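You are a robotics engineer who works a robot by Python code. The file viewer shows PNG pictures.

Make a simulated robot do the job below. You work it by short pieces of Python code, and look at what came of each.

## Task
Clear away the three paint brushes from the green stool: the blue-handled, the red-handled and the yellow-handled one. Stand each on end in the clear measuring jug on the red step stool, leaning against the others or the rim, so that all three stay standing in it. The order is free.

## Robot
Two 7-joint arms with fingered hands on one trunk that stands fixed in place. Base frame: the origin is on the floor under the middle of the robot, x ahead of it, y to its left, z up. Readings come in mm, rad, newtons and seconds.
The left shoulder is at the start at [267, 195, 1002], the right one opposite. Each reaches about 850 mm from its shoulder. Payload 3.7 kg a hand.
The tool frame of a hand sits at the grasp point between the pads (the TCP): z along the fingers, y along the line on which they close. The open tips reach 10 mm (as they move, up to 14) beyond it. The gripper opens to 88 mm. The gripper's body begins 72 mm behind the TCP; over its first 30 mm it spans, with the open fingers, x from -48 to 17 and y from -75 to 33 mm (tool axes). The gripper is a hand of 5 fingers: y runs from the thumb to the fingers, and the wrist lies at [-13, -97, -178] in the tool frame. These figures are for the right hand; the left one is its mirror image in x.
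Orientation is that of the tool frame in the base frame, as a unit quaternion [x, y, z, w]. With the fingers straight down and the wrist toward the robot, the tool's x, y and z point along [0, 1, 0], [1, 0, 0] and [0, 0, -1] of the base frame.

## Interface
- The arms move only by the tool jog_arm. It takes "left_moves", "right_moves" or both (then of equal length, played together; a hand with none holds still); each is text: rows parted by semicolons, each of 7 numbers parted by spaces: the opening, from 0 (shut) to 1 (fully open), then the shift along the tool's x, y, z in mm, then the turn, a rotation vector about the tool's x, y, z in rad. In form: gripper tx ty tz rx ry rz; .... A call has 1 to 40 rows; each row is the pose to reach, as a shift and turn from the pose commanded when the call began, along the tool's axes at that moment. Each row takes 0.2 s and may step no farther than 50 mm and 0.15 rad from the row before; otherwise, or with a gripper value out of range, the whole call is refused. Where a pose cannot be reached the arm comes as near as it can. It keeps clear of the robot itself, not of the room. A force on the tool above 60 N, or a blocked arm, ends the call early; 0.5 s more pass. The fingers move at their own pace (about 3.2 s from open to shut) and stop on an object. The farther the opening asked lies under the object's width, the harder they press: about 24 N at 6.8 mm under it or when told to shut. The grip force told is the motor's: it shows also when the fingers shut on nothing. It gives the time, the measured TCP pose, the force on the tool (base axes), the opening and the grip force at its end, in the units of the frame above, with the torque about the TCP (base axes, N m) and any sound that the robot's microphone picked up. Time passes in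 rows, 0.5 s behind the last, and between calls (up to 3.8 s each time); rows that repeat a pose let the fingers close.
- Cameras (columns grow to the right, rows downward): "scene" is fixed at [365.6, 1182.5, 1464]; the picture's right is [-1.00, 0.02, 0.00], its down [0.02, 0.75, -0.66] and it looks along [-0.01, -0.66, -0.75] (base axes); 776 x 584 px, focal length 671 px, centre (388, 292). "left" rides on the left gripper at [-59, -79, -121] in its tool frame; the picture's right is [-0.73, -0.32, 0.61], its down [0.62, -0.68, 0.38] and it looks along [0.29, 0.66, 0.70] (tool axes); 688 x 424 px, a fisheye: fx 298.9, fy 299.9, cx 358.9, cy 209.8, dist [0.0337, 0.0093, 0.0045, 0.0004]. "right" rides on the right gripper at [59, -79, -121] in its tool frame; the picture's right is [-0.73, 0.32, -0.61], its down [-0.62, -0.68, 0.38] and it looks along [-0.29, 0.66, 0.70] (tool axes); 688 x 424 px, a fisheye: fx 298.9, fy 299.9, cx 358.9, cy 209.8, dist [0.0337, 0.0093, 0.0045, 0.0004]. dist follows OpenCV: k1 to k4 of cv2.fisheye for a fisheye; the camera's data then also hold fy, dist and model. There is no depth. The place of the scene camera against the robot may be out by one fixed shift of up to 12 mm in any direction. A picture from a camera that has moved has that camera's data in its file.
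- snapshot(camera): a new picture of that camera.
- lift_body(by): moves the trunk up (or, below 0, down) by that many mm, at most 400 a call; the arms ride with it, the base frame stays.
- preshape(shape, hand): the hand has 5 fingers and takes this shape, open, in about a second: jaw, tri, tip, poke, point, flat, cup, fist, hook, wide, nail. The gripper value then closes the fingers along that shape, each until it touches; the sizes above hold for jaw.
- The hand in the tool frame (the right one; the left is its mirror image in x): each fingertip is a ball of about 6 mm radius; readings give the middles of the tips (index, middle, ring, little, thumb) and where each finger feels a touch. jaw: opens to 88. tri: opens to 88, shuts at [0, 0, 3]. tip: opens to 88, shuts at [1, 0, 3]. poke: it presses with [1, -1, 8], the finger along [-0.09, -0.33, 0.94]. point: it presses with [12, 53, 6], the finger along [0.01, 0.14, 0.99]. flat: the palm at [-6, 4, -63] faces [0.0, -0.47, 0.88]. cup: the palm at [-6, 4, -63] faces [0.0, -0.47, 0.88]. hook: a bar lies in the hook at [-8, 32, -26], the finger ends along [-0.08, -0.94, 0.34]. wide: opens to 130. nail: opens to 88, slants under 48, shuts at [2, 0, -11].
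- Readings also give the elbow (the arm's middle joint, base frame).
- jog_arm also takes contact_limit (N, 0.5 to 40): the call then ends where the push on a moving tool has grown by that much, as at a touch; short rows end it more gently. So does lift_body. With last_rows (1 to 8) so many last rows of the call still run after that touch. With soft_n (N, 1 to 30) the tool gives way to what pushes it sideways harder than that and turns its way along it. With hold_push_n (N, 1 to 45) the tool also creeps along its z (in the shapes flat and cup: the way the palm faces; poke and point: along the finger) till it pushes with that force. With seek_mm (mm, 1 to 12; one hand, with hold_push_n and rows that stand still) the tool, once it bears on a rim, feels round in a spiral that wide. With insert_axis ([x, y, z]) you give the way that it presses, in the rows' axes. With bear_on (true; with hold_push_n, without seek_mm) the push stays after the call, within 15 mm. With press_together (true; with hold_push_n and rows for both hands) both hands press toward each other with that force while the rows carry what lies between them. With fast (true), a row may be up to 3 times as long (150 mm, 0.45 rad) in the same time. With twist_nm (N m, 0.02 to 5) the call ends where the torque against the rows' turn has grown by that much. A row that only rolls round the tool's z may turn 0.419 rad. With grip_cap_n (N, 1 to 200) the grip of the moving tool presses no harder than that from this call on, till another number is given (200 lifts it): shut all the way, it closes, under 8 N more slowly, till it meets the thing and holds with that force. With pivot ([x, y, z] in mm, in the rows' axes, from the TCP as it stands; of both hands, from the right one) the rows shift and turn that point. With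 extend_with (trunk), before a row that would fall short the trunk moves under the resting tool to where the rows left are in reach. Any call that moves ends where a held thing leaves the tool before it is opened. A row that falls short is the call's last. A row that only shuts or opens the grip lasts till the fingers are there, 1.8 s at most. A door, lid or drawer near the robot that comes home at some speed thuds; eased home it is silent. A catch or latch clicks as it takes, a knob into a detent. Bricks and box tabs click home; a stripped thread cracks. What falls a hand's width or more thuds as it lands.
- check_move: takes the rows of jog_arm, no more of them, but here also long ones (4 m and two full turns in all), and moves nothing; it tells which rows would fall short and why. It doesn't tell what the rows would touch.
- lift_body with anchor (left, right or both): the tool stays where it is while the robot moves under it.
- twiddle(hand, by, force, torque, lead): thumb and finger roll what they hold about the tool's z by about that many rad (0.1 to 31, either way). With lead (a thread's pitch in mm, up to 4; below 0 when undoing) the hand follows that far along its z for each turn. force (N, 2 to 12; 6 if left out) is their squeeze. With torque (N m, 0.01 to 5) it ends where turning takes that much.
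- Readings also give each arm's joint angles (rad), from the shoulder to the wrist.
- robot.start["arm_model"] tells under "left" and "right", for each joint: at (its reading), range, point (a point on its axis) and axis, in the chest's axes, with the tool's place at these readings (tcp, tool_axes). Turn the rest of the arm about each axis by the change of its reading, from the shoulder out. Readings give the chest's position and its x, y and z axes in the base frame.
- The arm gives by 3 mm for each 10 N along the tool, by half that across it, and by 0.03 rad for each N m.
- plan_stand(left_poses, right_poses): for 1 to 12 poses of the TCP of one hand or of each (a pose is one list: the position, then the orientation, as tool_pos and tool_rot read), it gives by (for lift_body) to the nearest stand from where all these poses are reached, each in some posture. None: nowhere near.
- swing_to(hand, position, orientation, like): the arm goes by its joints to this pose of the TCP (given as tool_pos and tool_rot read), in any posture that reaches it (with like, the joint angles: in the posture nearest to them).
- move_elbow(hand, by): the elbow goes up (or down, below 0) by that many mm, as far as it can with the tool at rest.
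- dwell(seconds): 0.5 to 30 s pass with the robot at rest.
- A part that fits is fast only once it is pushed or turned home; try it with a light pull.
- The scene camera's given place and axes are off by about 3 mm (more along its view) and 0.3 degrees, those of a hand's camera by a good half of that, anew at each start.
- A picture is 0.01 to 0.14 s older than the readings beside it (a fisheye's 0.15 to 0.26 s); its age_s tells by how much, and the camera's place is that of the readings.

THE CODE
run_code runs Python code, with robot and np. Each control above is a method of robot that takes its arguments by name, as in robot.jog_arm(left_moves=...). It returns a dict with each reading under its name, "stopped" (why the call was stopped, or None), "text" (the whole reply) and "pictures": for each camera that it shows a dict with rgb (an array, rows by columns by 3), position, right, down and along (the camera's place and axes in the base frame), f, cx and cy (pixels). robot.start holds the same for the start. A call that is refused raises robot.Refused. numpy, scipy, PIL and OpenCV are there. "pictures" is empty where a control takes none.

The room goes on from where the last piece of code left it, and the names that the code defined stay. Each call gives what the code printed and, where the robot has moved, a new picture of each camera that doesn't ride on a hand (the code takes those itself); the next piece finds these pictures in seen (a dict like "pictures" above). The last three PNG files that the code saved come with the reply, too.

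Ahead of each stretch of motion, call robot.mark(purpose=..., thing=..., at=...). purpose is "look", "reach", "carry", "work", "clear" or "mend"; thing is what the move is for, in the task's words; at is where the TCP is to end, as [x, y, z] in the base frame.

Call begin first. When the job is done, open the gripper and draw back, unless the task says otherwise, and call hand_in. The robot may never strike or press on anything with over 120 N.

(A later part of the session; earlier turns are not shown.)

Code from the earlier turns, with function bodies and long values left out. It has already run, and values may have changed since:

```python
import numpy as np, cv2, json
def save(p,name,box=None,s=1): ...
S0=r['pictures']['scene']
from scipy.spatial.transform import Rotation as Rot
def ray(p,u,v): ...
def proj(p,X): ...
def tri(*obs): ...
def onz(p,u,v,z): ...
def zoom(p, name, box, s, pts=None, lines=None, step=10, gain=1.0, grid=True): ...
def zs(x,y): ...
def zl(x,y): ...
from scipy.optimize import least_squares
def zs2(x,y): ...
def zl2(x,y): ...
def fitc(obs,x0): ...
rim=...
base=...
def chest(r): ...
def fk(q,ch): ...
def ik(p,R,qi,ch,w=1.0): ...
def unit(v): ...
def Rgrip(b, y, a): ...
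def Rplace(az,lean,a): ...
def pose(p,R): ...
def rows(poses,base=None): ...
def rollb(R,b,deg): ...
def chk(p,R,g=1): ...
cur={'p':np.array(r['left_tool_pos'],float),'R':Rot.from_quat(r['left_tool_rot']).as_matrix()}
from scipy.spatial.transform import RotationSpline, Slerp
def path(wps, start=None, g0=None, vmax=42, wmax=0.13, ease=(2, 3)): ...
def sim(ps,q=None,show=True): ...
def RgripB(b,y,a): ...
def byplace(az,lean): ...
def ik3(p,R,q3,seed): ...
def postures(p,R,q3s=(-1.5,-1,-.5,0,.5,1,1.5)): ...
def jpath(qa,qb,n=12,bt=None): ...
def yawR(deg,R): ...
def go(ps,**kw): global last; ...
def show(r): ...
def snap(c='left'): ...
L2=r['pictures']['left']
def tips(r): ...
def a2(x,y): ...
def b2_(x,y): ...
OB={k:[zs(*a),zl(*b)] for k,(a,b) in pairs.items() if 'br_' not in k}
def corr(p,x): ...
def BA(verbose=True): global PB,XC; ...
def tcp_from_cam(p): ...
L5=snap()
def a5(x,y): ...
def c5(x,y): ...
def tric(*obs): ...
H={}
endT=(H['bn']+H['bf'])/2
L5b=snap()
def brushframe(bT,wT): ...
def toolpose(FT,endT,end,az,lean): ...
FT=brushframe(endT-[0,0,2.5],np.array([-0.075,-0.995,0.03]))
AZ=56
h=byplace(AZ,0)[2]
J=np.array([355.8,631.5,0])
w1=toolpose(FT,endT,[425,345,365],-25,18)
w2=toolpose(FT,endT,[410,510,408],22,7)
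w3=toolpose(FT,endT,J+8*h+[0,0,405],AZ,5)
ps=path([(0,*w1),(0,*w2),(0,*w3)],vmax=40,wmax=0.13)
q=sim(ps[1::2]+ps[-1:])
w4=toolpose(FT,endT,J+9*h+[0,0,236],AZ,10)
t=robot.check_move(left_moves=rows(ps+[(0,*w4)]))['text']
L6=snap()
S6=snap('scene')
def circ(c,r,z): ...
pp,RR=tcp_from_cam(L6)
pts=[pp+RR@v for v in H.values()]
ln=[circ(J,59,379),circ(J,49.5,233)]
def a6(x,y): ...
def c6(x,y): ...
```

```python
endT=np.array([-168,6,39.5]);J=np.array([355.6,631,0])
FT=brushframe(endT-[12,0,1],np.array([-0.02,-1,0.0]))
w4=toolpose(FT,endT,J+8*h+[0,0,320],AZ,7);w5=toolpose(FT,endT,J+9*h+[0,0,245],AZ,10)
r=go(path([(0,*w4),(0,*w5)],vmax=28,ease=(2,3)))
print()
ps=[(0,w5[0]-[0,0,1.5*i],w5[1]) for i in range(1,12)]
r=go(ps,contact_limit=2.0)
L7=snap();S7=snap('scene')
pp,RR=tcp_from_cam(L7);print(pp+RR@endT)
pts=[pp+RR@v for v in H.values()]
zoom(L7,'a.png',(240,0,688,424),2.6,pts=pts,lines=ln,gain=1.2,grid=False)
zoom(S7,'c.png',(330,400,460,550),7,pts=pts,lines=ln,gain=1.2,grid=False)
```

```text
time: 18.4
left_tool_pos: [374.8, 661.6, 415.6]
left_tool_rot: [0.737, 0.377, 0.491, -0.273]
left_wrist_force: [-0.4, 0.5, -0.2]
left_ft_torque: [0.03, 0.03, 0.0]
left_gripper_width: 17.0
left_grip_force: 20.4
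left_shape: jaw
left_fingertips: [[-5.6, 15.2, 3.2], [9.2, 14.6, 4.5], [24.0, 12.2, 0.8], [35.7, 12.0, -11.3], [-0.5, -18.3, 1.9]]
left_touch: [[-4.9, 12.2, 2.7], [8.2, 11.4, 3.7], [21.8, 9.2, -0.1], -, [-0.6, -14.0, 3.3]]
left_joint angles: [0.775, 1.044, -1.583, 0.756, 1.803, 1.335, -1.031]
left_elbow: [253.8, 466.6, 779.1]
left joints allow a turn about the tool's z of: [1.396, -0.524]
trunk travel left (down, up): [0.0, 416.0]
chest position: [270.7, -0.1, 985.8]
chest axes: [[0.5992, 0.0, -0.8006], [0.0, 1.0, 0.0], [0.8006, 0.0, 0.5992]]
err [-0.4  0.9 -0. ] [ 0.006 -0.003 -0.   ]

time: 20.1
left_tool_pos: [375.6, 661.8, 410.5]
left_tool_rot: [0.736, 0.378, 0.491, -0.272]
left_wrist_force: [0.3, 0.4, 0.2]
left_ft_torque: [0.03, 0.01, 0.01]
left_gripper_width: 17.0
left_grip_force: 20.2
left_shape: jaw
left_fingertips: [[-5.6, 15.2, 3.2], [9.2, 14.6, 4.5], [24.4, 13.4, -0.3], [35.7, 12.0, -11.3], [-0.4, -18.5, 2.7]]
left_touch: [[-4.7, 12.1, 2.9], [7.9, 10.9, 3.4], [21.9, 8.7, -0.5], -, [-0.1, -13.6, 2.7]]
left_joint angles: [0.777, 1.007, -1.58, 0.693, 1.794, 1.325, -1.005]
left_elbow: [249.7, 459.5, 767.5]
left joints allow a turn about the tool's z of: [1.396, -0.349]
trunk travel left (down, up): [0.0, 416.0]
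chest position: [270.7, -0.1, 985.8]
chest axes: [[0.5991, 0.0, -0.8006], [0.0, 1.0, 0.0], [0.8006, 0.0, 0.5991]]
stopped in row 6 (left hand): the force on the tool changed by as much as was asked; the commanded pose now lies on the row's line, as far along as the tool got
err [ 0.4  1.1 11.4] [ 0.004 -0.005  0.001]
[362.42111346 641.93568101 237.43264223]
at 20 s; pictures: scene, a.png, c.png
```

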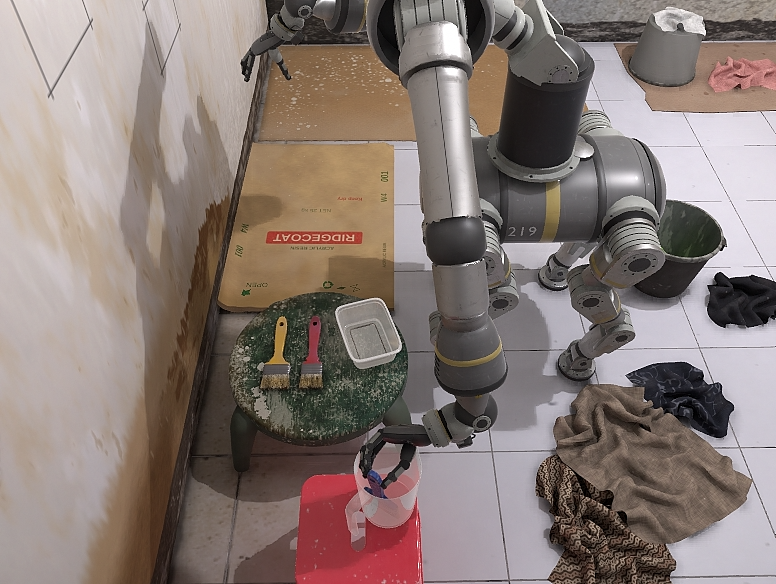

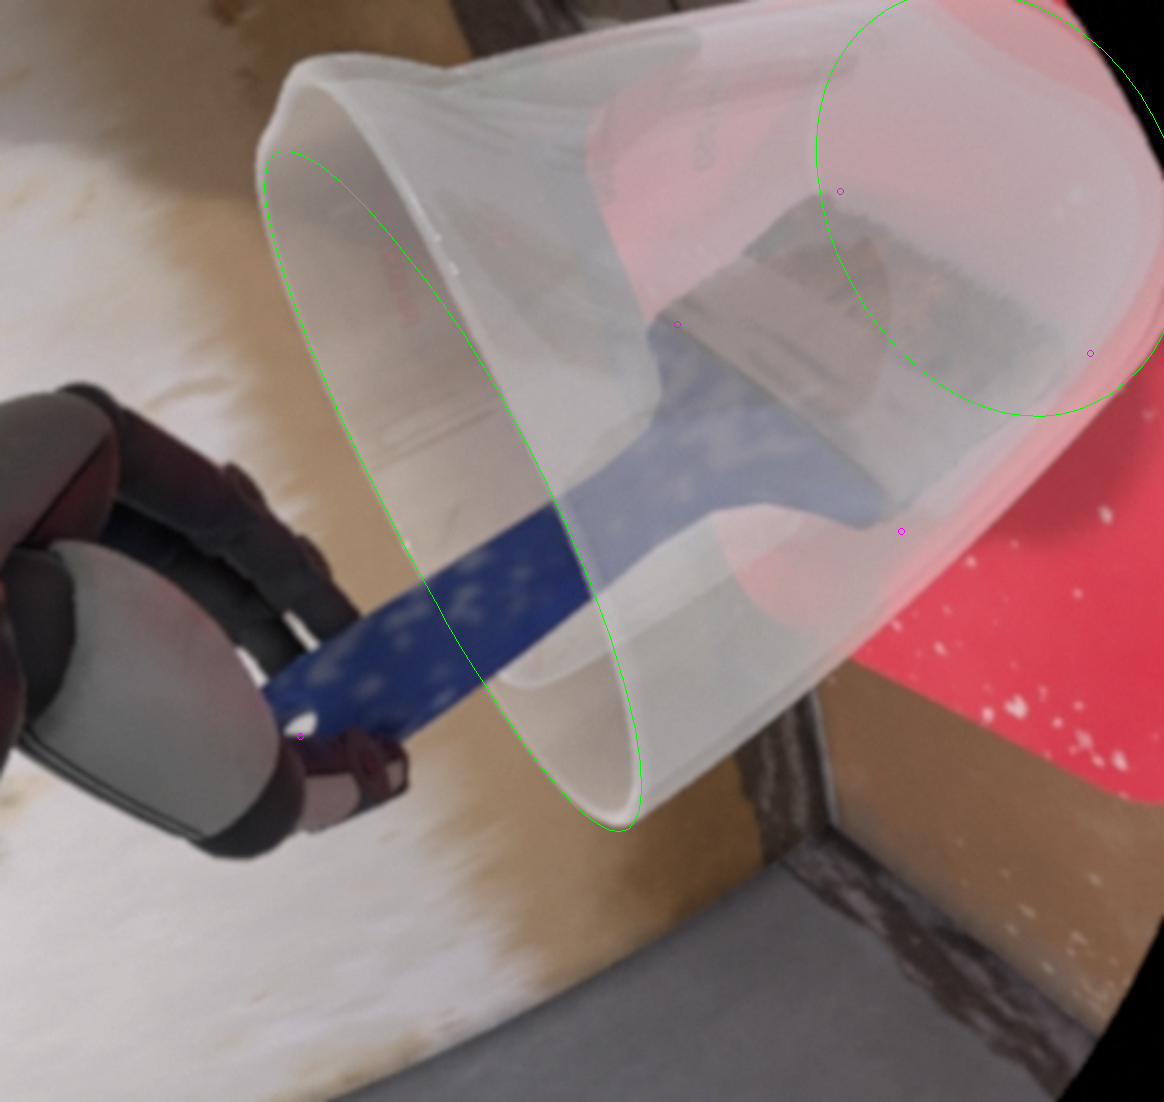

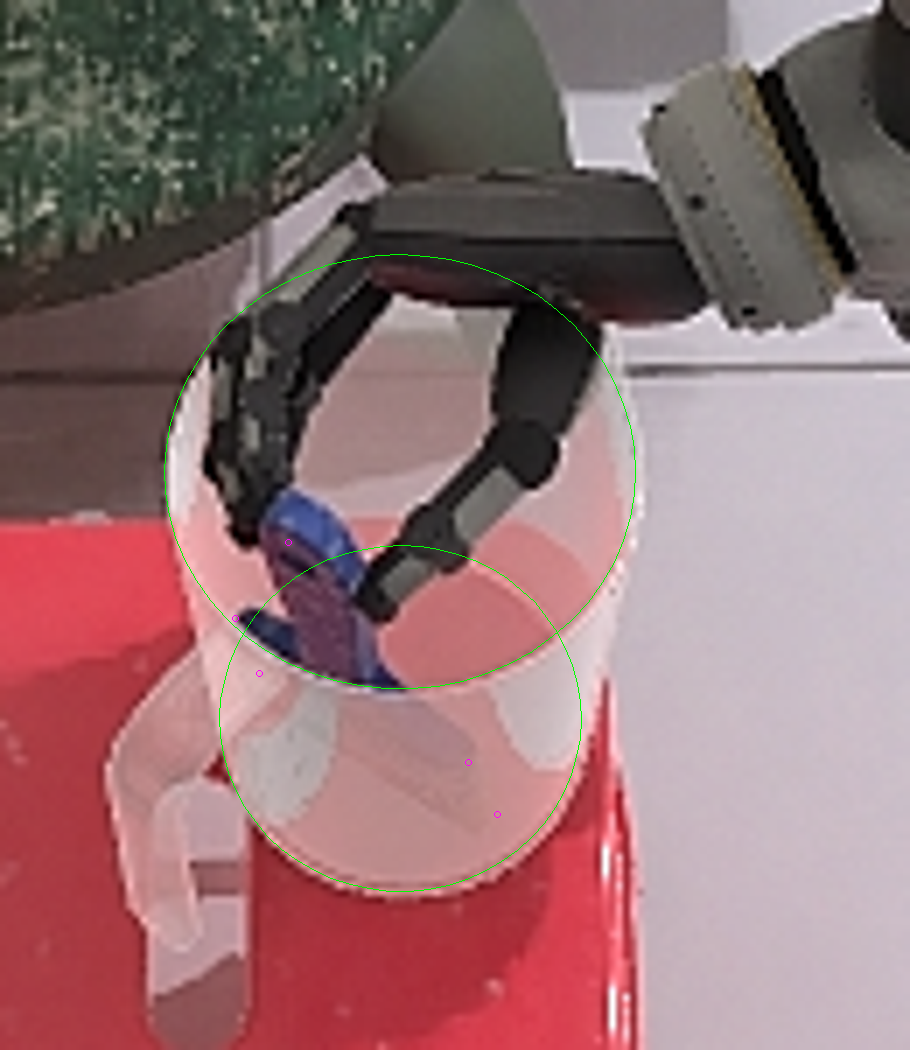

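```python
cur['p']=w5[0]-[0,0,5.5];cur['R']=w5[1]
e0=cur['p']+cur['R']@endT
w6=toolpose(FT,endT,e0,AZ,11.3);w7=toolpose(FT,endT,e0,AZ,12.5)
back=w7[0]-45*h+[0,0,60]
robot.mark(purpose='clear',thing='blue-handled paint brush',at=[float(v) for v in back])
ps=[(0,*w6),(0,*w7),(0.5,*w7)]+path([(0.55,back,w7[1])],start=dict(p=w7[0],R=w7[1],g=0.5),vmax=30,ease=(2,1))
r=go(ps)
L8=snap();S8=snap('scene')
zoom(L8,'a.png',(240,0,688,424),2.6,lines=ln,gain=1.2,grid=False)
zoom(S8,'c.png',(330,400,460,550),7,lines=ln,gain=1.2,grid=False)
```

```text
time: 23.4
left_tool_pos: [354.1, 630.3, 468.2]
left_tool_rot: [0.747, 0.384, 0.475, -0.263]
left_wrist_force: [0.2, -0.3, -0.6]
left_ft_torque: [-0.02, 0.02, 0.01]
left_gripper_width: 47.4
left_grip_force: 0.1
left_shape: jaw
left_fingertips: [[-5.1, 29.6, 3.4], [9.1, 29.9, 4.4], [23.6, 29.7, 0.7], [35.6, 32.0, -9.6], [-0.7, -31.0, 2.6]]
left_joint angles: [0.691, 1.292, -1.557, 1.232, 1.829, 1.417, -1.211]
left_elbow: [255.9, 508.7, 852.9]
left joints allow a turn about the tool's z of: [1.396, -3.84]
trunk travel left (down, up): [0.0, 416.0]
chest position: [270.7, -0.1, 985.8]
chest axes: [[0.5991, 0.0, -0.8007], [0.0, 1.0, 0.0], [0.8007, 0.0, 0.5991]]
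err [-0.   0.8 -0.6] [ 0.003 -0.006  0.001]
at 23 s; pictures: scene, a.png, c.png
```

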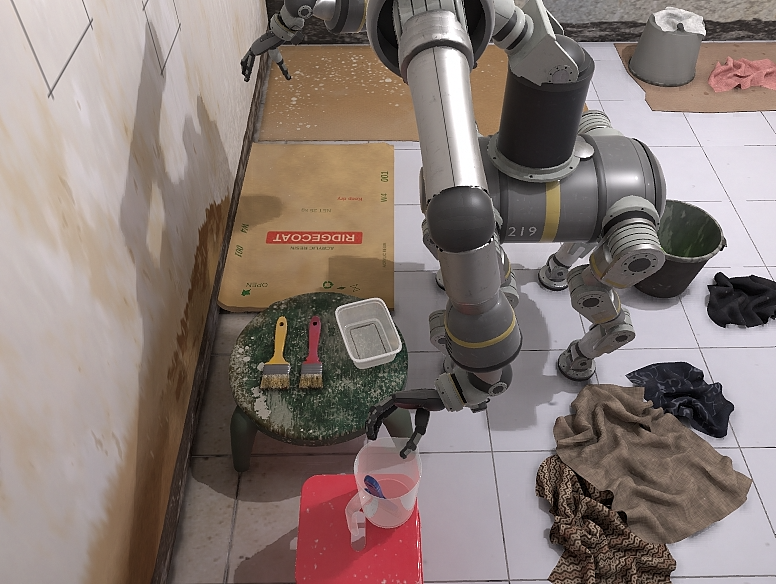

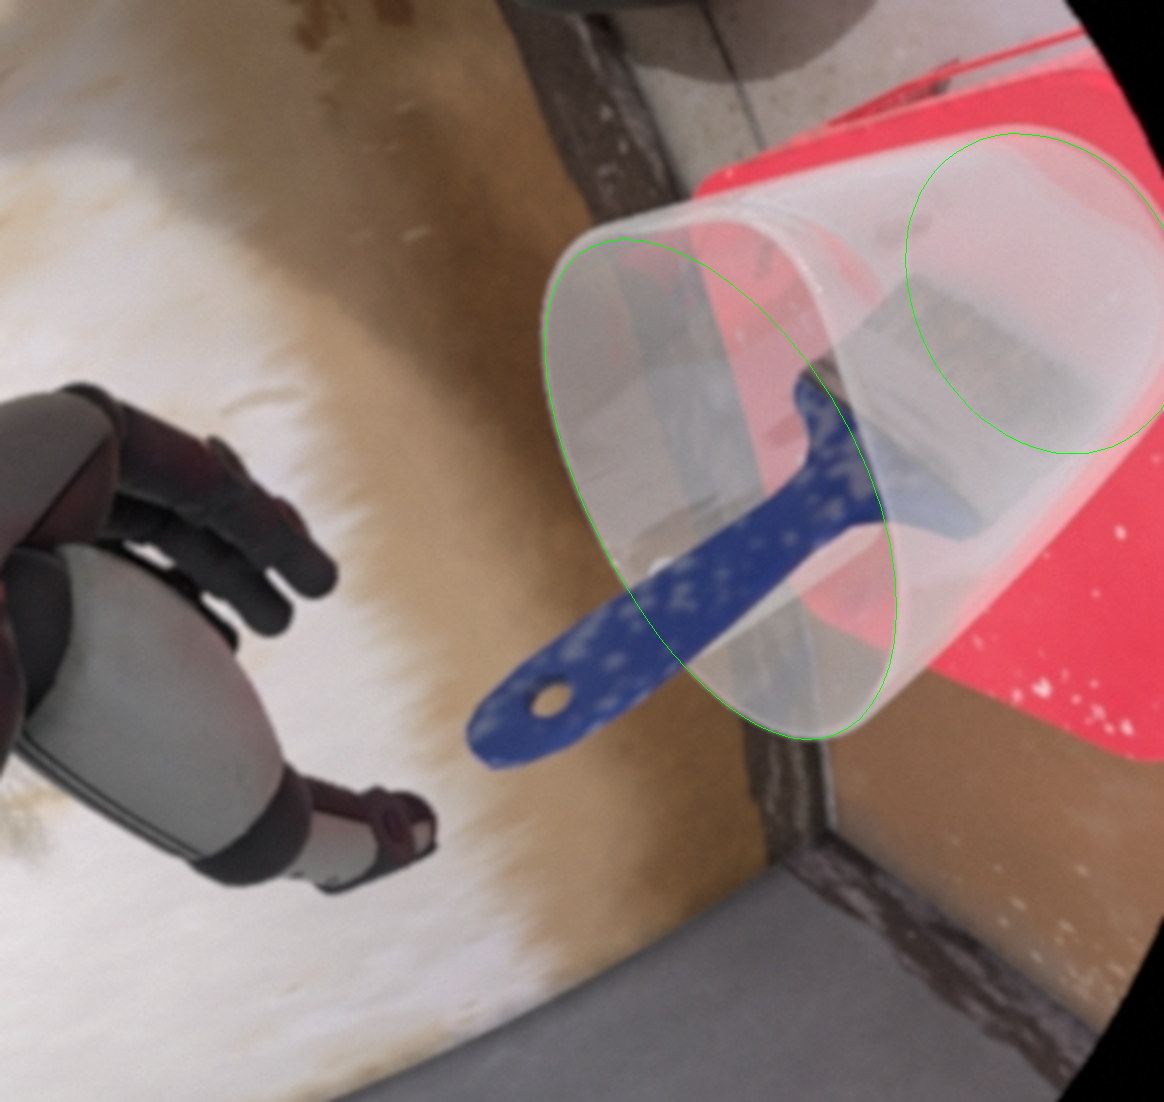

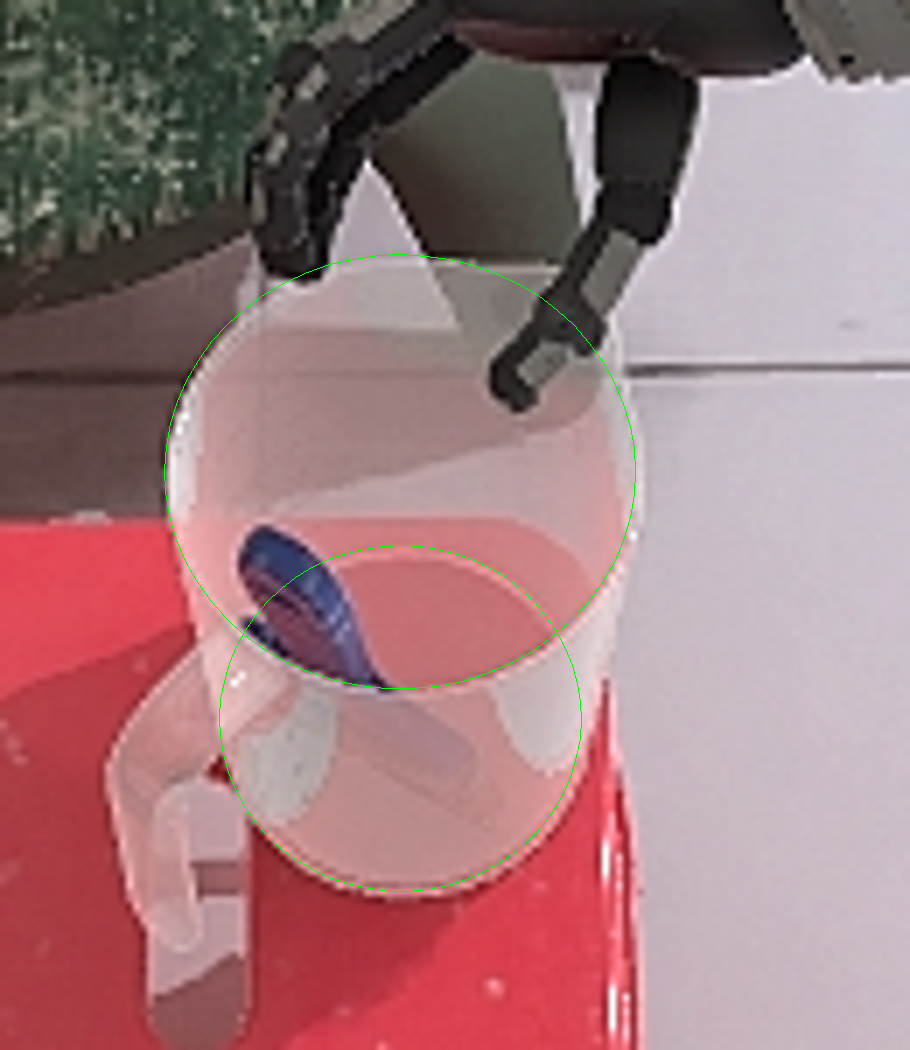

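```python
def a8(x,y): return (L8,240+x/2.6,y/2.6)
def c8(x,y): return (S8,330+x/7,400+y/7)
yv=byplace(AZ,0)[1]
def jc(X): return np.round([(X-J)@h,(X-J)@yv,X[2]],1)
for k,a,c in [('tip',(472,755),(255,540)),('hole',(550,698),(285,600)),('fn',(805,372),(245,625)),('ff',(985,530),(468,770))]:
    X,e=tri(a8(*a),c8(*c));print(k,X.round(1),jc(X),e)
for a in [(915,272),(1105,400)]: print(jc(onz(*a8(*a),237)))
aY=15
RY=Rgrip([0,1,0],[1,0,0],aY);pY=np.array([602.5,173,213.])
preY=pY-70*RY[:,2]
Rdown=Rgrip([0,1,0],[1,0,0],0)
print(Rot.from_matrix(RY@cur['R'].T).as_rotvec())
sl=Slerp([0,1],Rot.from_matrix([cur['R'],RY]))
ps=path([(0.7,[390,540,480],sl(0.2).as_matrix()),(0.9,[525,290,385],sl(0.7).as_matrix()),(1,preY,RY)],vmax=45,wmax=0.14)
print(len(ps));q=sim(ps);sim([(1,pY,RY)],q)
print(robot.check_move(left_moves=rows(ps+[(0,pY-[0,0,5],RY)]))['text'])
```

```text
tip [390.  682.7 441.9] [6.210e+01 3.000e-01 4.419e+02] [1.0, 1.0]
hole [386.2 680.7 414.9] [ 58.3   2.5 414.9] [3.6, 3.6]
fn [397.7 633.6 297.7] [ 25.7 -33.5 297.7] [1.6, 1.6]
ff [339.8 674.9 296.8] [ 27.6  37.7 296.8] [0.7, 0.7]
[ 13.2 -40.8 237. ]
[ 11.7  34.7 237. ]
[-0.86160266  0.23795467  0.57808814]
16
[359. 616. 472.] [ 0.7   1.33 -1.55  1.33  1.84  1.4  -1.24] 0.0 el [259. 511. 864.] wr [195. 540. 563.]
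[369. 589. 476.] [ 0.72  1.38 -1.54  1.48  1.88  1.37 -1.3 ] 0.0 el [264. 516. 878.] wr [209. 513. 574.]
[386. 549. 480.] [ 0.75  1.42 -1.52  1.66  1.94  1.33 -1.38] 0.0 el [270. 519. 890.] wr [232. 473. 587.]
[404. 510. 478.] [ 0.78  1.42 -1.49  1.79  2.03  1.29 -1.46] 0.0 el [274. 519. 889.] wr [256. 434. 593.]
[423. 472. 470.] [ 0.82  1.38 -1.46  1.88  2.12  1.26 -1.54] 0.0 el [277. 516. 878.] wr [280. 397. 593.]
[443. 435. 458.] [ 0.87  1.32 -1.43  1.92  2.21  1.23 -1.61] 0.0 el [280. 510. 858.] wr [305. 362. 588.]
[463. 399. 443.] [ 0.91  1.24 -1.4   1.92  2.31  1.21 -1.68] 0.0 el [285. 499. 832.] wr [330. 329. 579.]
[483. 365. 425.] [ 0.95  1.14 -1.38  1.9   2.39  1.2  -1.73] 0.0 el [293. 485. 805.] wr [355. 297. 568.]
[502. 330. 407.] [ 0.99  1.04 -1.36  1.86  2.47  1.19 -1.76] 0.0 el [302. 467. 777.] wr [379. 267. 556.]
[522. 296. 388.] [ 1.03  0.94 -1.34  1.8   2.55  1.17 -1.78] 0.0 el [313. 446. 751.] wr [404. 237. 543.]
[541. 262. 369.] [ 1.07  0.83 -1.33  1.71  2.61  1.15 -1.79] 0.0 el [324. 421. 727.] wr [428. 208. 528.]
[559. 230. 346.] [ 1.1   0.72 -1.31  1.6   2.66  1.11 -1.78] 0.0 el [337. 392. 705.] wr [451. 181. 511.]
[577. 199. 321.] [ 1.13  0.6  -1.3   1.46  2.69  1.05 -1.75] 0.0 el [349. 359. 687.] wr [473. 156. 490.]
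[590. 177. 301.] [ 1.15  0.51 -1.29  1.33  2.71  1.   -1.72] 0.0 el [359. 332. 675.] wr [490. 138. 473.]
[598. 162. 288.] [ 1.17  0.45 -1.28  1.23  2.72  0.95 -1.7 ] 0.0 el [366. 312. 668.] wr [500. 127. 462.]
[602. 155. 281.] [ 1.18  0.41 -1.28  1.18  2.72  0.93 -1.69] 0.0 el [370. 302. 666.] wr [506. 121. 456.]
[602. 173. 213.] [ 1.22  0.21 -1.32  0.65  2.53  0.66 -1.42] 0.0 el [384. 237. 654.] wr [506. 139. 388.]
every row is in reach
left fingertips at the last pose, as now bent (base frame): [[633.0, 171.0, 202.0], [633.0, 184.0, 205.0], [633.0, 197.0, 213.0], [635.0, 207.0, 226.0], [572.0, 176.0, 203.0]]
at 23 s; pictures: scene
```

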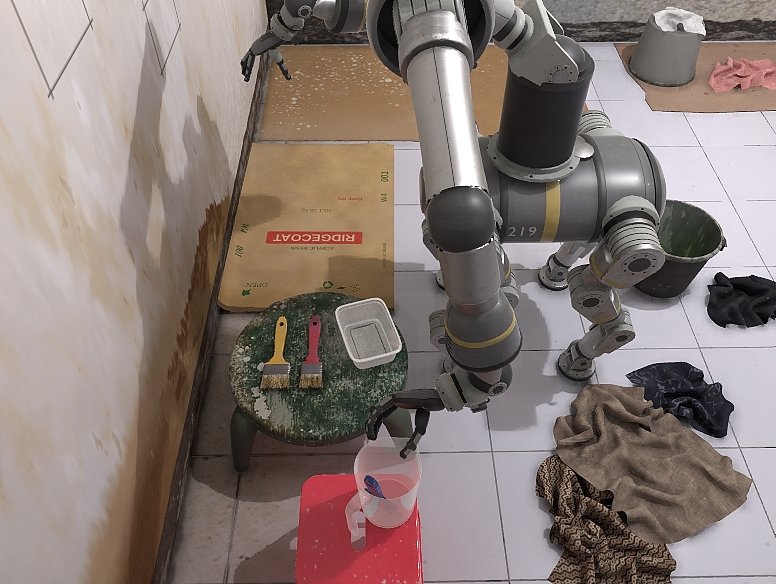

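```python
robot.mark(purpose='reach',thing='yellow-handled paint brush',at=[float(v) for v in pY])
r=robot.preshape(shape='tri',hand='left');show(r);last=r;cur['g']=1.0
preY=pY-55*RY[:,2]
ps=path([(0.85,[392,540,480],sl(0.2).as_matrix()),(0.55,[530,295,380],sl(0.7).as_matrix()),(0.48,preY,RY)],vmax=45,wmax=0.14)
r=go(ps)
```

```text
time: 24.3
left_tool_pos: [354.2, 630.4, 468.1]
left_tool_rot: [0.747, 0.384, 0.475, -0.263]
left_wrist_force: [-0.3, -0.4, -0.7]
left_ft_torque: [0.01, 0.01, 0.01]
left_gripper_width: 78.7
left_grip_force: 0.1
left_shape: tri
left_fingertips: [[-6.4, 48.8, 2.1], [6.8, 48.7, 2.8], [20.4, -6.3, -42.0], [30.7, -8.1, -48.0], [-0.5, -49.8, 0.9]]
left_joint angles: [0.691, 1.29, -1.557, 1.23, 1.827, 1.417, -1.21]
left_elbow: [253.5, 507.1, 853.3]
trunk travel left (down, up): [0.0, 416.0]
chest position: [270.7, -0.1, 985.8]
chest axes: [[0.5991, 0.0, -0.8006], [0.0, 1.0, 0.0], [0.8006, 0.0, 0.5991]]
time: 28.2
left_tool_pos: [602.2, 162.2, 263.8]
left_tool_rot: [0.701, 0.701, 0.094, -0.092]
left_wrist_force: [-0.1, -0.2, 1.3]
left_ft_torque: [0.0, 0.05, -0.02]
left_gripper_width: 42.0
left_grip_force: 0.1
left_shape: tri
left_fingertips: [[-6.7, 27.5, 2.0], [6.9, 27.7, 3.2], [20.9, -5.2, -46.2], [30.3, -6.6, -51.3], [-0.5, -27.0, 2.6]]
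left_joint angles: [1.185, 0.379, -1.285, 1.075, 2.686, 0.869, -1.635]
left_elbow: [371.9, 289.7, 661.9]
left joints allow a turn about the tool's z of: [0.349, -1.222]
trunk travel left (down, up): [0.0, 416.0]
chest position: [270.7, -0.1, 985.7]
chest axes: [[0.5991, -0.0001, -0.8007], [0.0, 1.0, -0.0001], [0.8007, 0.0, 0.5991]]
err [-0.3  3.4 -2.3] [ 0.002 -0.003 -0.   ]
at 28 s; pictures: scene
```

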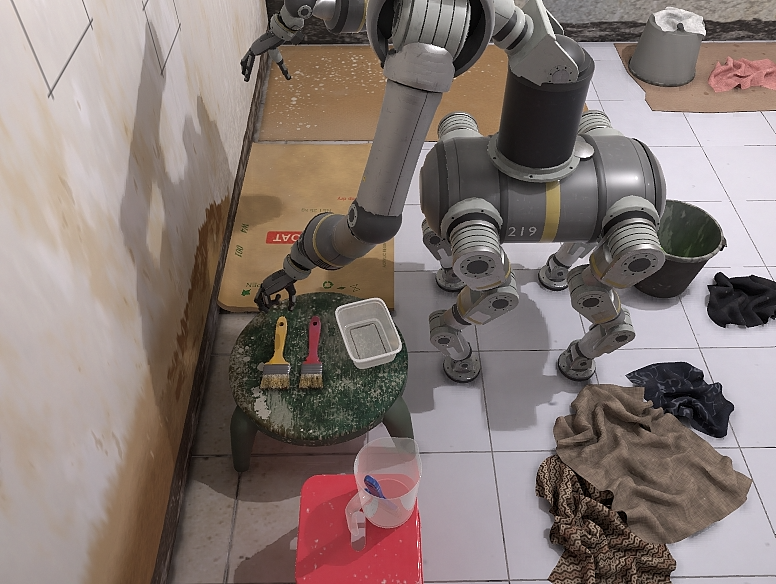

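```python
L9=snap();S9=snap('scene')
pp,RR=tcp_from_cam(L9);print(pp,pp-cur['p'],Rot.from_matrix(RR@cur['R'].T).as_rotvec())
save(L9,'l.png',None,2)
zoom(L9,'a.png',(290,150,540,400),5,pts=[PB[k] for k in PB if k[0] in 'ys']+list(tips(last)),gain=1.5)
zoom(S9,'c.png',(230,250,380,400),7,pts=tips(last),gain=1.3)
```

```text
[603.24387037 162.17756836 263.07775604] [ 0.74387037  3.41261584 -3.0481644 ] [ 0.00120405 -0.00241179 -0.00223798]
at 28 s; pictures: l.png, a.png, c.png
```

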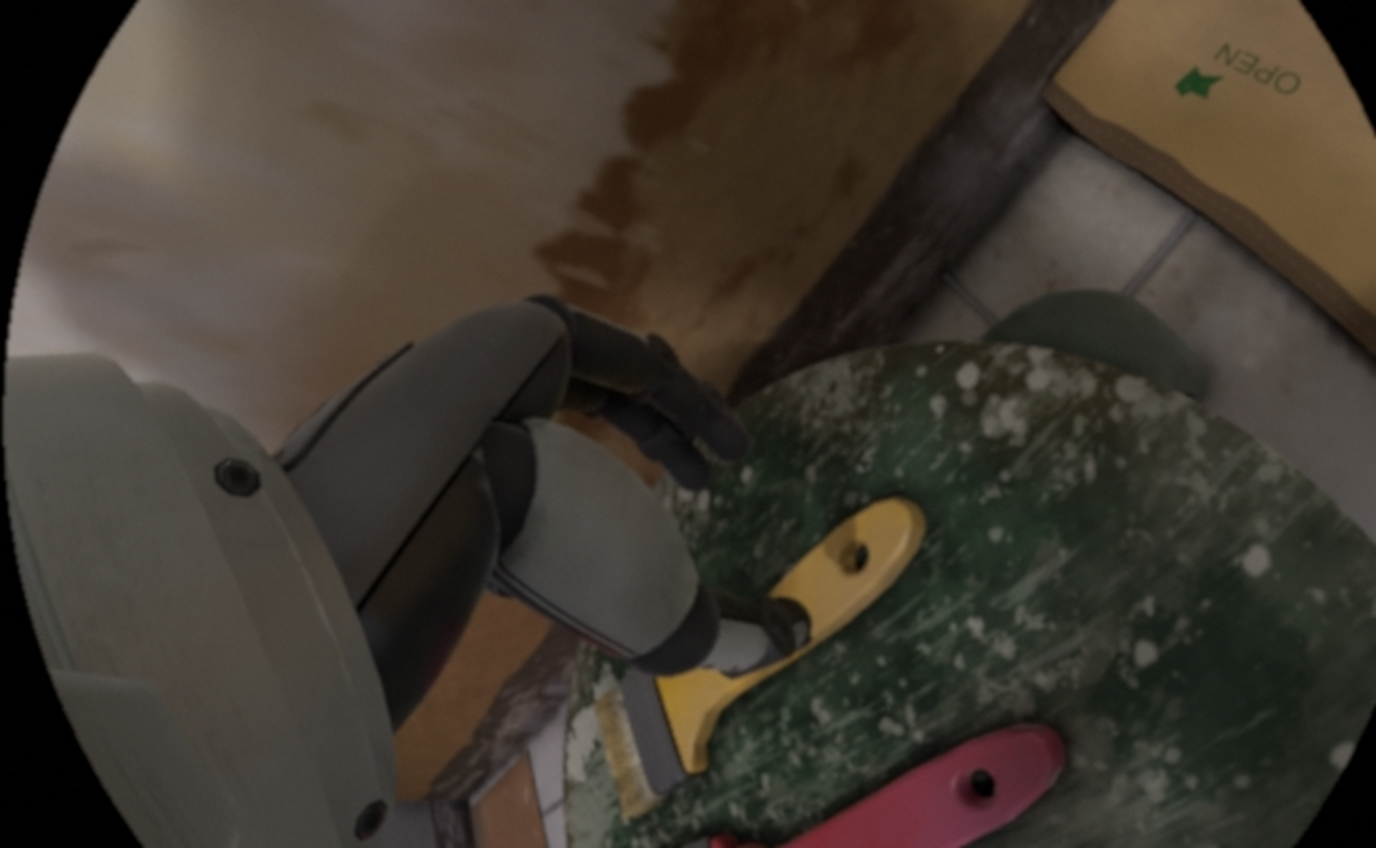

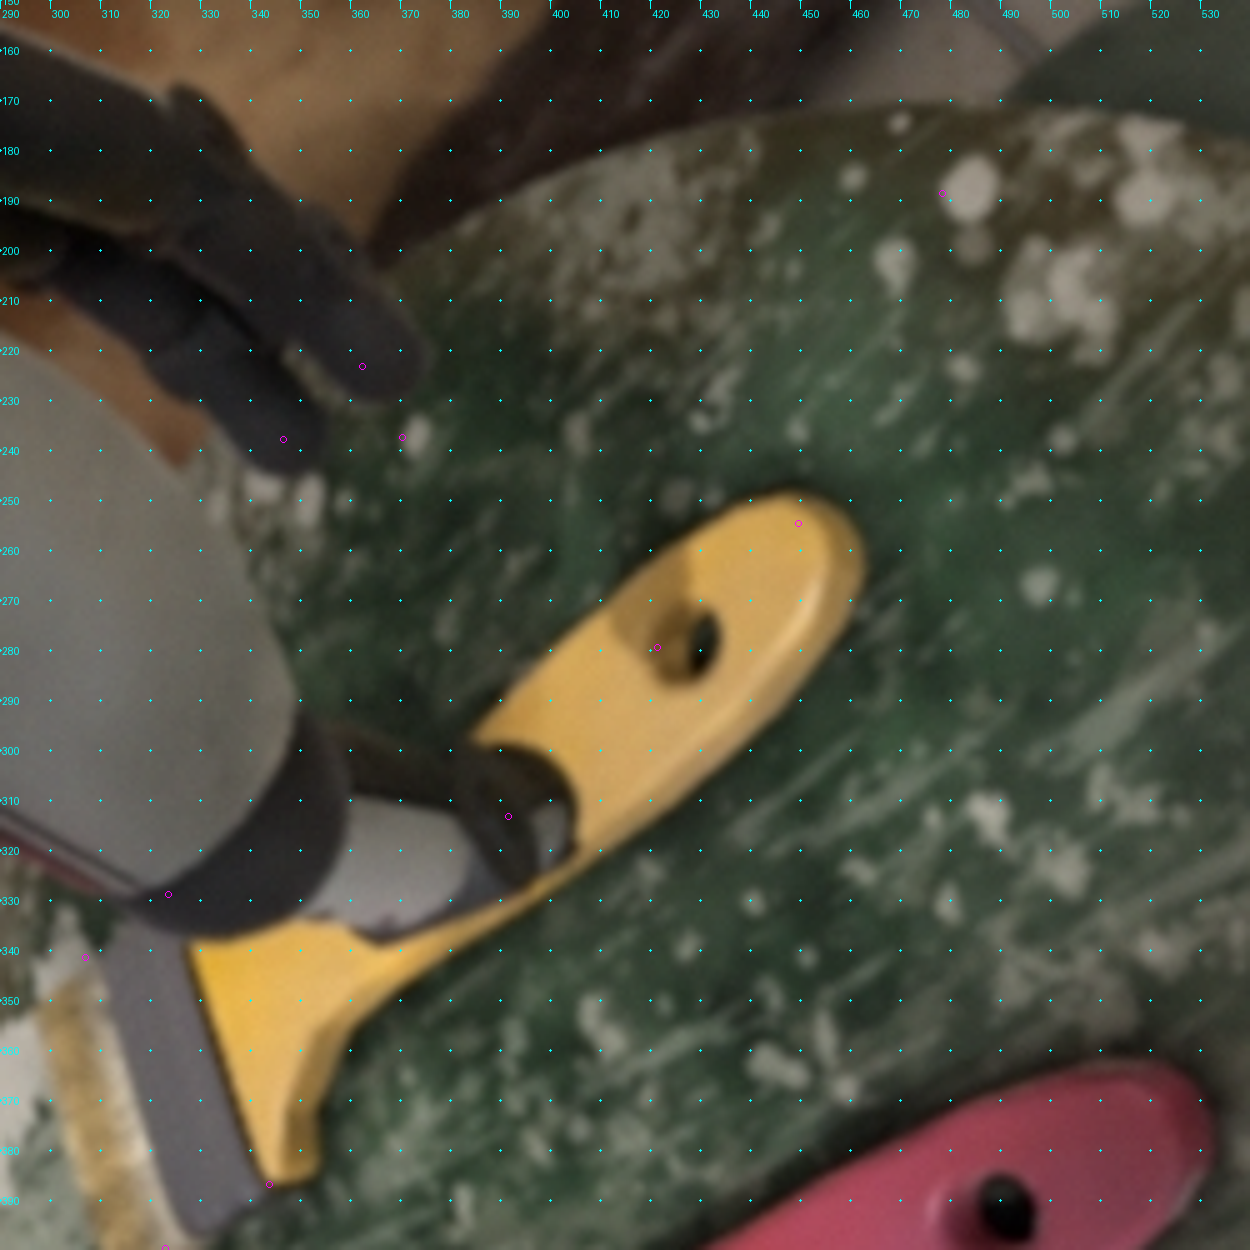

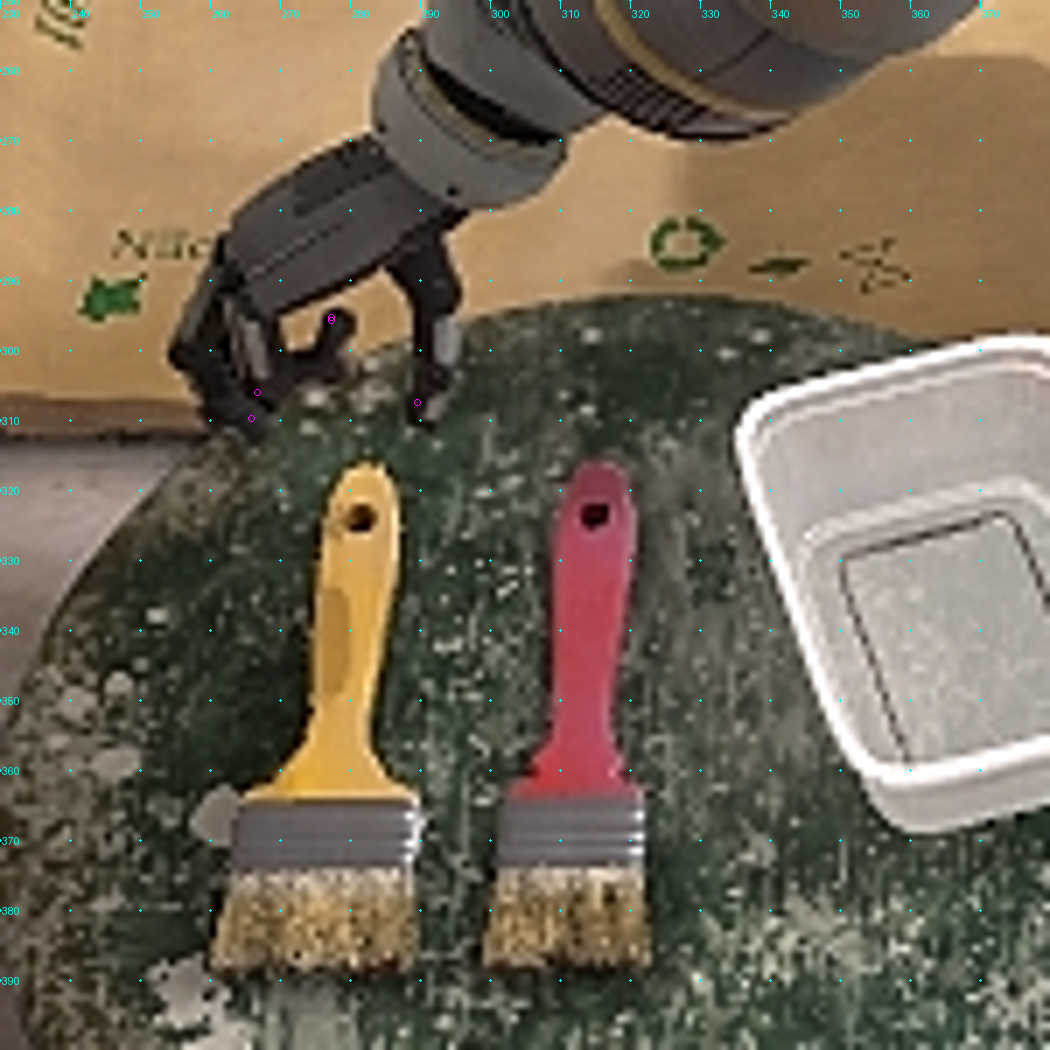

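```python
def a9(x,y): return (L9,290+x/5,150+y/5)
def b5(x,y): return (L5,490+x/6,220+y/6)
OB['y_hole'][-1]=b5(887,831)
OB['y_hole'].append(a9(704,644));OB['r_hole'].append(a9(1004,1209))
OB['spot2']+=[a9(970,188),b5(601,922)];OB['spot3'].append(a9(415,437))
OB['spot6']+=[(L9,1145/2,653/2),b5(547,433)];OB['spot1']+=[(L9,1256/2,560/2),b5(397,459)]
OB['spot7']=[a9(1040,585),b5(674,700)];OB['spot8']=[a9(989,817),b5(760,596)];OB['spot9']=[a9(895,263),b5(665,931)]
OB['y_holetop']=[a9(678,643),b5(880,836)]
def BA2(KT):
    pics=[]
    for k in OB:
        for p,u,v in OB[k]:
            if p.get('model') and not any(p is q for q in pics): pics.append(p)
    n=len(pics);keys=list(OB);X0=np.concatenate([tri(*OB[k])[0] for k in keys]);o=12+6*n
    idx=lambda p:[i for i,q in enumerate(pics) if q is p][0]
    def moved(p,x):
        d=x[12+6*idx(p):18+6*idx(p)];t,R=tcp_from_cam(p);D=Rot.from_rotvec(d[3:]).as_matrix();q=dict(p)
        q['position']=t+d[:3]+D@(p['position']-t)
        for a in ('right','down','along'):q[a]=D@p[a]
        return q
    def f(x):
        res=[x[0:3]/7,x[3:6]/0.004,x[6:9]/1.3,x[9:12]/0.0025,(x[12:o].reshape(-1,6)/[1,1,1,.002,.002,.002]).ravel()]
        cam={id(p):corr(moved(p,x),x) for p in pics};sc=corr(S0,x)
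        for i,k in enumerate(keys):
            sg=1.0 if ('fer' in k or 'tip' in k) else 0.5
            for p,u,v in OB[k]: res.append((proj(cam.get(id(p),sc),x[o+3*i:o+3+3*i])[0]-[u,v])/sg/(1 if p.get('model') else 0.6))
        for hp,T,(p,u,v),sg in KT:
            t,R=tcp_from_cam(moved(hp,x));res.append((proj(cam.get(id(p),sc),t+R@T)[0]-[u,v])/sg)
        return np.concatenate(res)
    s=least_squares(f,np.r_[np.zeros(o),X0],x_scale='jac',loss='soft_l1',f_scale=2);x=s.x
    print(x[:12].round(4),'rms',np.sqrt(np.mean(s.fun**2)));print(x[12:o].reshape(-1,6).round(3))
    return x[:12],{k:x[o+3*i:o+3+3*i] for i,k in enumerate(keys)},{id(p):tcp_from_cam(moved(p,x)) for p in pics}
KT=[(L9,np.array([-6.5,27.3,2.5]),a9(375,358),1.5),(L9,np.array([6.9,27.5,3.2]),a9(283,432),1.5),(L9,np.array([-0.3,-27.2,2.6]),(S9,230+425/7,250+408/7),1.0),
    (L2,np.array([-5,28.7,3.2]),(L2,722/2,444/2),1.5),(L2,np.array([8.8,29.1,4.5]),(L2,688/2,473/2),1.5)]
XC,PB,TP=BA2(KT)
for k in PB: print(k,PB[k].round(1))
print(TP[id(L9)][0],last['left_tool_pos'],cur['p'])
```

```text
[ 1.5526e+00  2.2395e+00  1.1274e+00  1.8000e-03 -7.0000e-04  2.0000e-04
 -1.6940e-01  7.9180e-01  8.6700e-01  7.0000e-04  7.0000e-04 -8.0000e-04] rms 0.41713692329065905
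[[-2.900e-01  3.910e-01  5.100e-02  0.000e+00  0.000e+00  0.000e+00]
 [-9.820e-01  2.630e-01 -1.889e+00  2.000e-03  1.000e-03 -0.000e+00]
 [ 2.670e-01  3.840e-01  6.910e-01 -0.000e+00  0.000e+00  0.000e+00]
 [ 5.080e-01 -4.820e-01  3.400e-02 -1.000e-03 -0.000e+00 -1.000e-03]
 [ 3.880e-01 -6.280e-01  6.440e-01 -0.000e+00  0.000e+00  0.000e+00]]
y_hole [602.8 167.5 207.5]
y_tip [602.4 142.4 208.7]
y_fer_top_far [631.3 285.7 208.5]
y_fer_top_near [574.7 285.4 207. ]
y_fer_bot_far [632.1 314.6 211.5]
y_fer_bot_near [572.9 314.7 212.2]
r_hole [523.1 167.5 207.9]
r_tip [522.9 143.6 209.9]
r_fer_top_far [546.3 285.4 208. ]
r_fer_top_near [501.1 286.4 211. ]
r_fer_bot_far [547.3 313.  208. ]
r_fer_bot_near [499.2 315.1 212.6]
b_hole [445.6  99.4 291.5]
b_tip [452.4  82.2 307.5]
b_fer_top_far [442.3 209.1 235.1]
b_fer_top_near [374.9 187.  237.6]
spot1 [529.8  77.5 200.9]
spot2 [625.9 104.6 199.9]
recyc [ 518.  -141.5    6.8]
spot3 [670.3 200.8 200.4]
spot4 [469.4  73.3 192.7]
spot5 [481.4  82.7 195.1]
spot6 [529.3 112.5 200.8]
rs1 [509.8 643.9 232.5]
rs2 [391.3 585.2 232.8]
spot7 [581.  127.9 200.9]
spot8 [563.1 148.7 201.1]
spot9 [626.4 118.4 200.6]
y_holetop [602.8 168.3 211.4]
[603.51063523 162.56169181 263.76870734] [602.2, 162.2, 263.8] [602.5        158.76495252 266.12592045]
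at 28 s; pictures: none, as the robot has not moved
```

```python
cur['p']=np.array([603.1,162.4,263.7])
aY=12;RY=Rgrip([0,1,0],[1,0,0],aY);pY=np.array([602.8,172,210.6])
robot.mark(purpose='reach',thing='yellow-handled paint brush',at=[float(v) for v in pY])
ps=path([(0.43,pY+[0,0,4],RY)],vmax=15,ease=(0,1))+[(0.43,pY+[0,0,4-i],RY) for i in range(1,7)]
r=go(ps,contact_limit=2.0)
L10=snap();S10=snap('scene');print(tcp_from_cam(L10)[0]);print(tips(r))
zoom(L10,'a.png',(270,150,520,400),5,pts=[PB['y_hole'],PB['spot7'],PB['spot9'],PB['spot2']]+list(tips(last)),gain=1.6,grid=False)
zoom(S10,'c.png',(230,250,380,400),7,pts=tips(last),gain=1.3,grid=False)
```

```text
time: 31.7
left_tool_pos: [601.9, 169.2, 212.0]
left_tool_rot: [0.703, 0.703, 0.076, -0.075]
left_wrist_force: [-0.2, 0.4, 0.1]
left_ft_torque: [-0.02, -0.02, -0.01]
left_gripper_width: 38.3
left_grip_force: 0.0
left_shape: tri
left_fingertips: [[-7.7, 25.5, 3.3], [6.9, 25.6, 3.0], [20.9, -5.2, -46.2], [30.3, -6.6, -51.3], [-0.5, -25.9, 2.9]]
left_touch: [[-11.4, 26.4, 9.4], -, -, -, -]
left_joint angles: [1.204, 0.225, -1.279, 0.661, 2.499, 0.609, -1.393]
left_elbow: [381.1, 241.0, 653.4]
left joints allow a turn about the tool's z of: [1.222, -0.524]
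trunk travel left (down, up): [1.0, 416.0]
chest position: [270.7, -0.1, 985.7]
chest axes: [[0.5991, 0.0, -0.8007], [0.0, 1.0, 0.0], [0.8007, 0.0, 0.5991]]
stopped in row 9 (left hand): the force on the tool changed by as much as was asked; the commanded pose now lies on the row's line, as far along as the tool got
err [-0.9 -2.8  3.4] [ 0.005 -0.001 -0.   ]
[603.08601982 171.74107071 211.66288823]
[[627.40577805 162.37248492 207.17606757]
 [627.50315107 176.57581162 210.5695951 ]
 [596.63187977 179.81384531 261.57704304]
 [595.22328962 187.91673193 268.55480072]
 [576.00417956 169.33111303 209.02354356]]
at 32 s; pictures: scene, a.png, c.png
```

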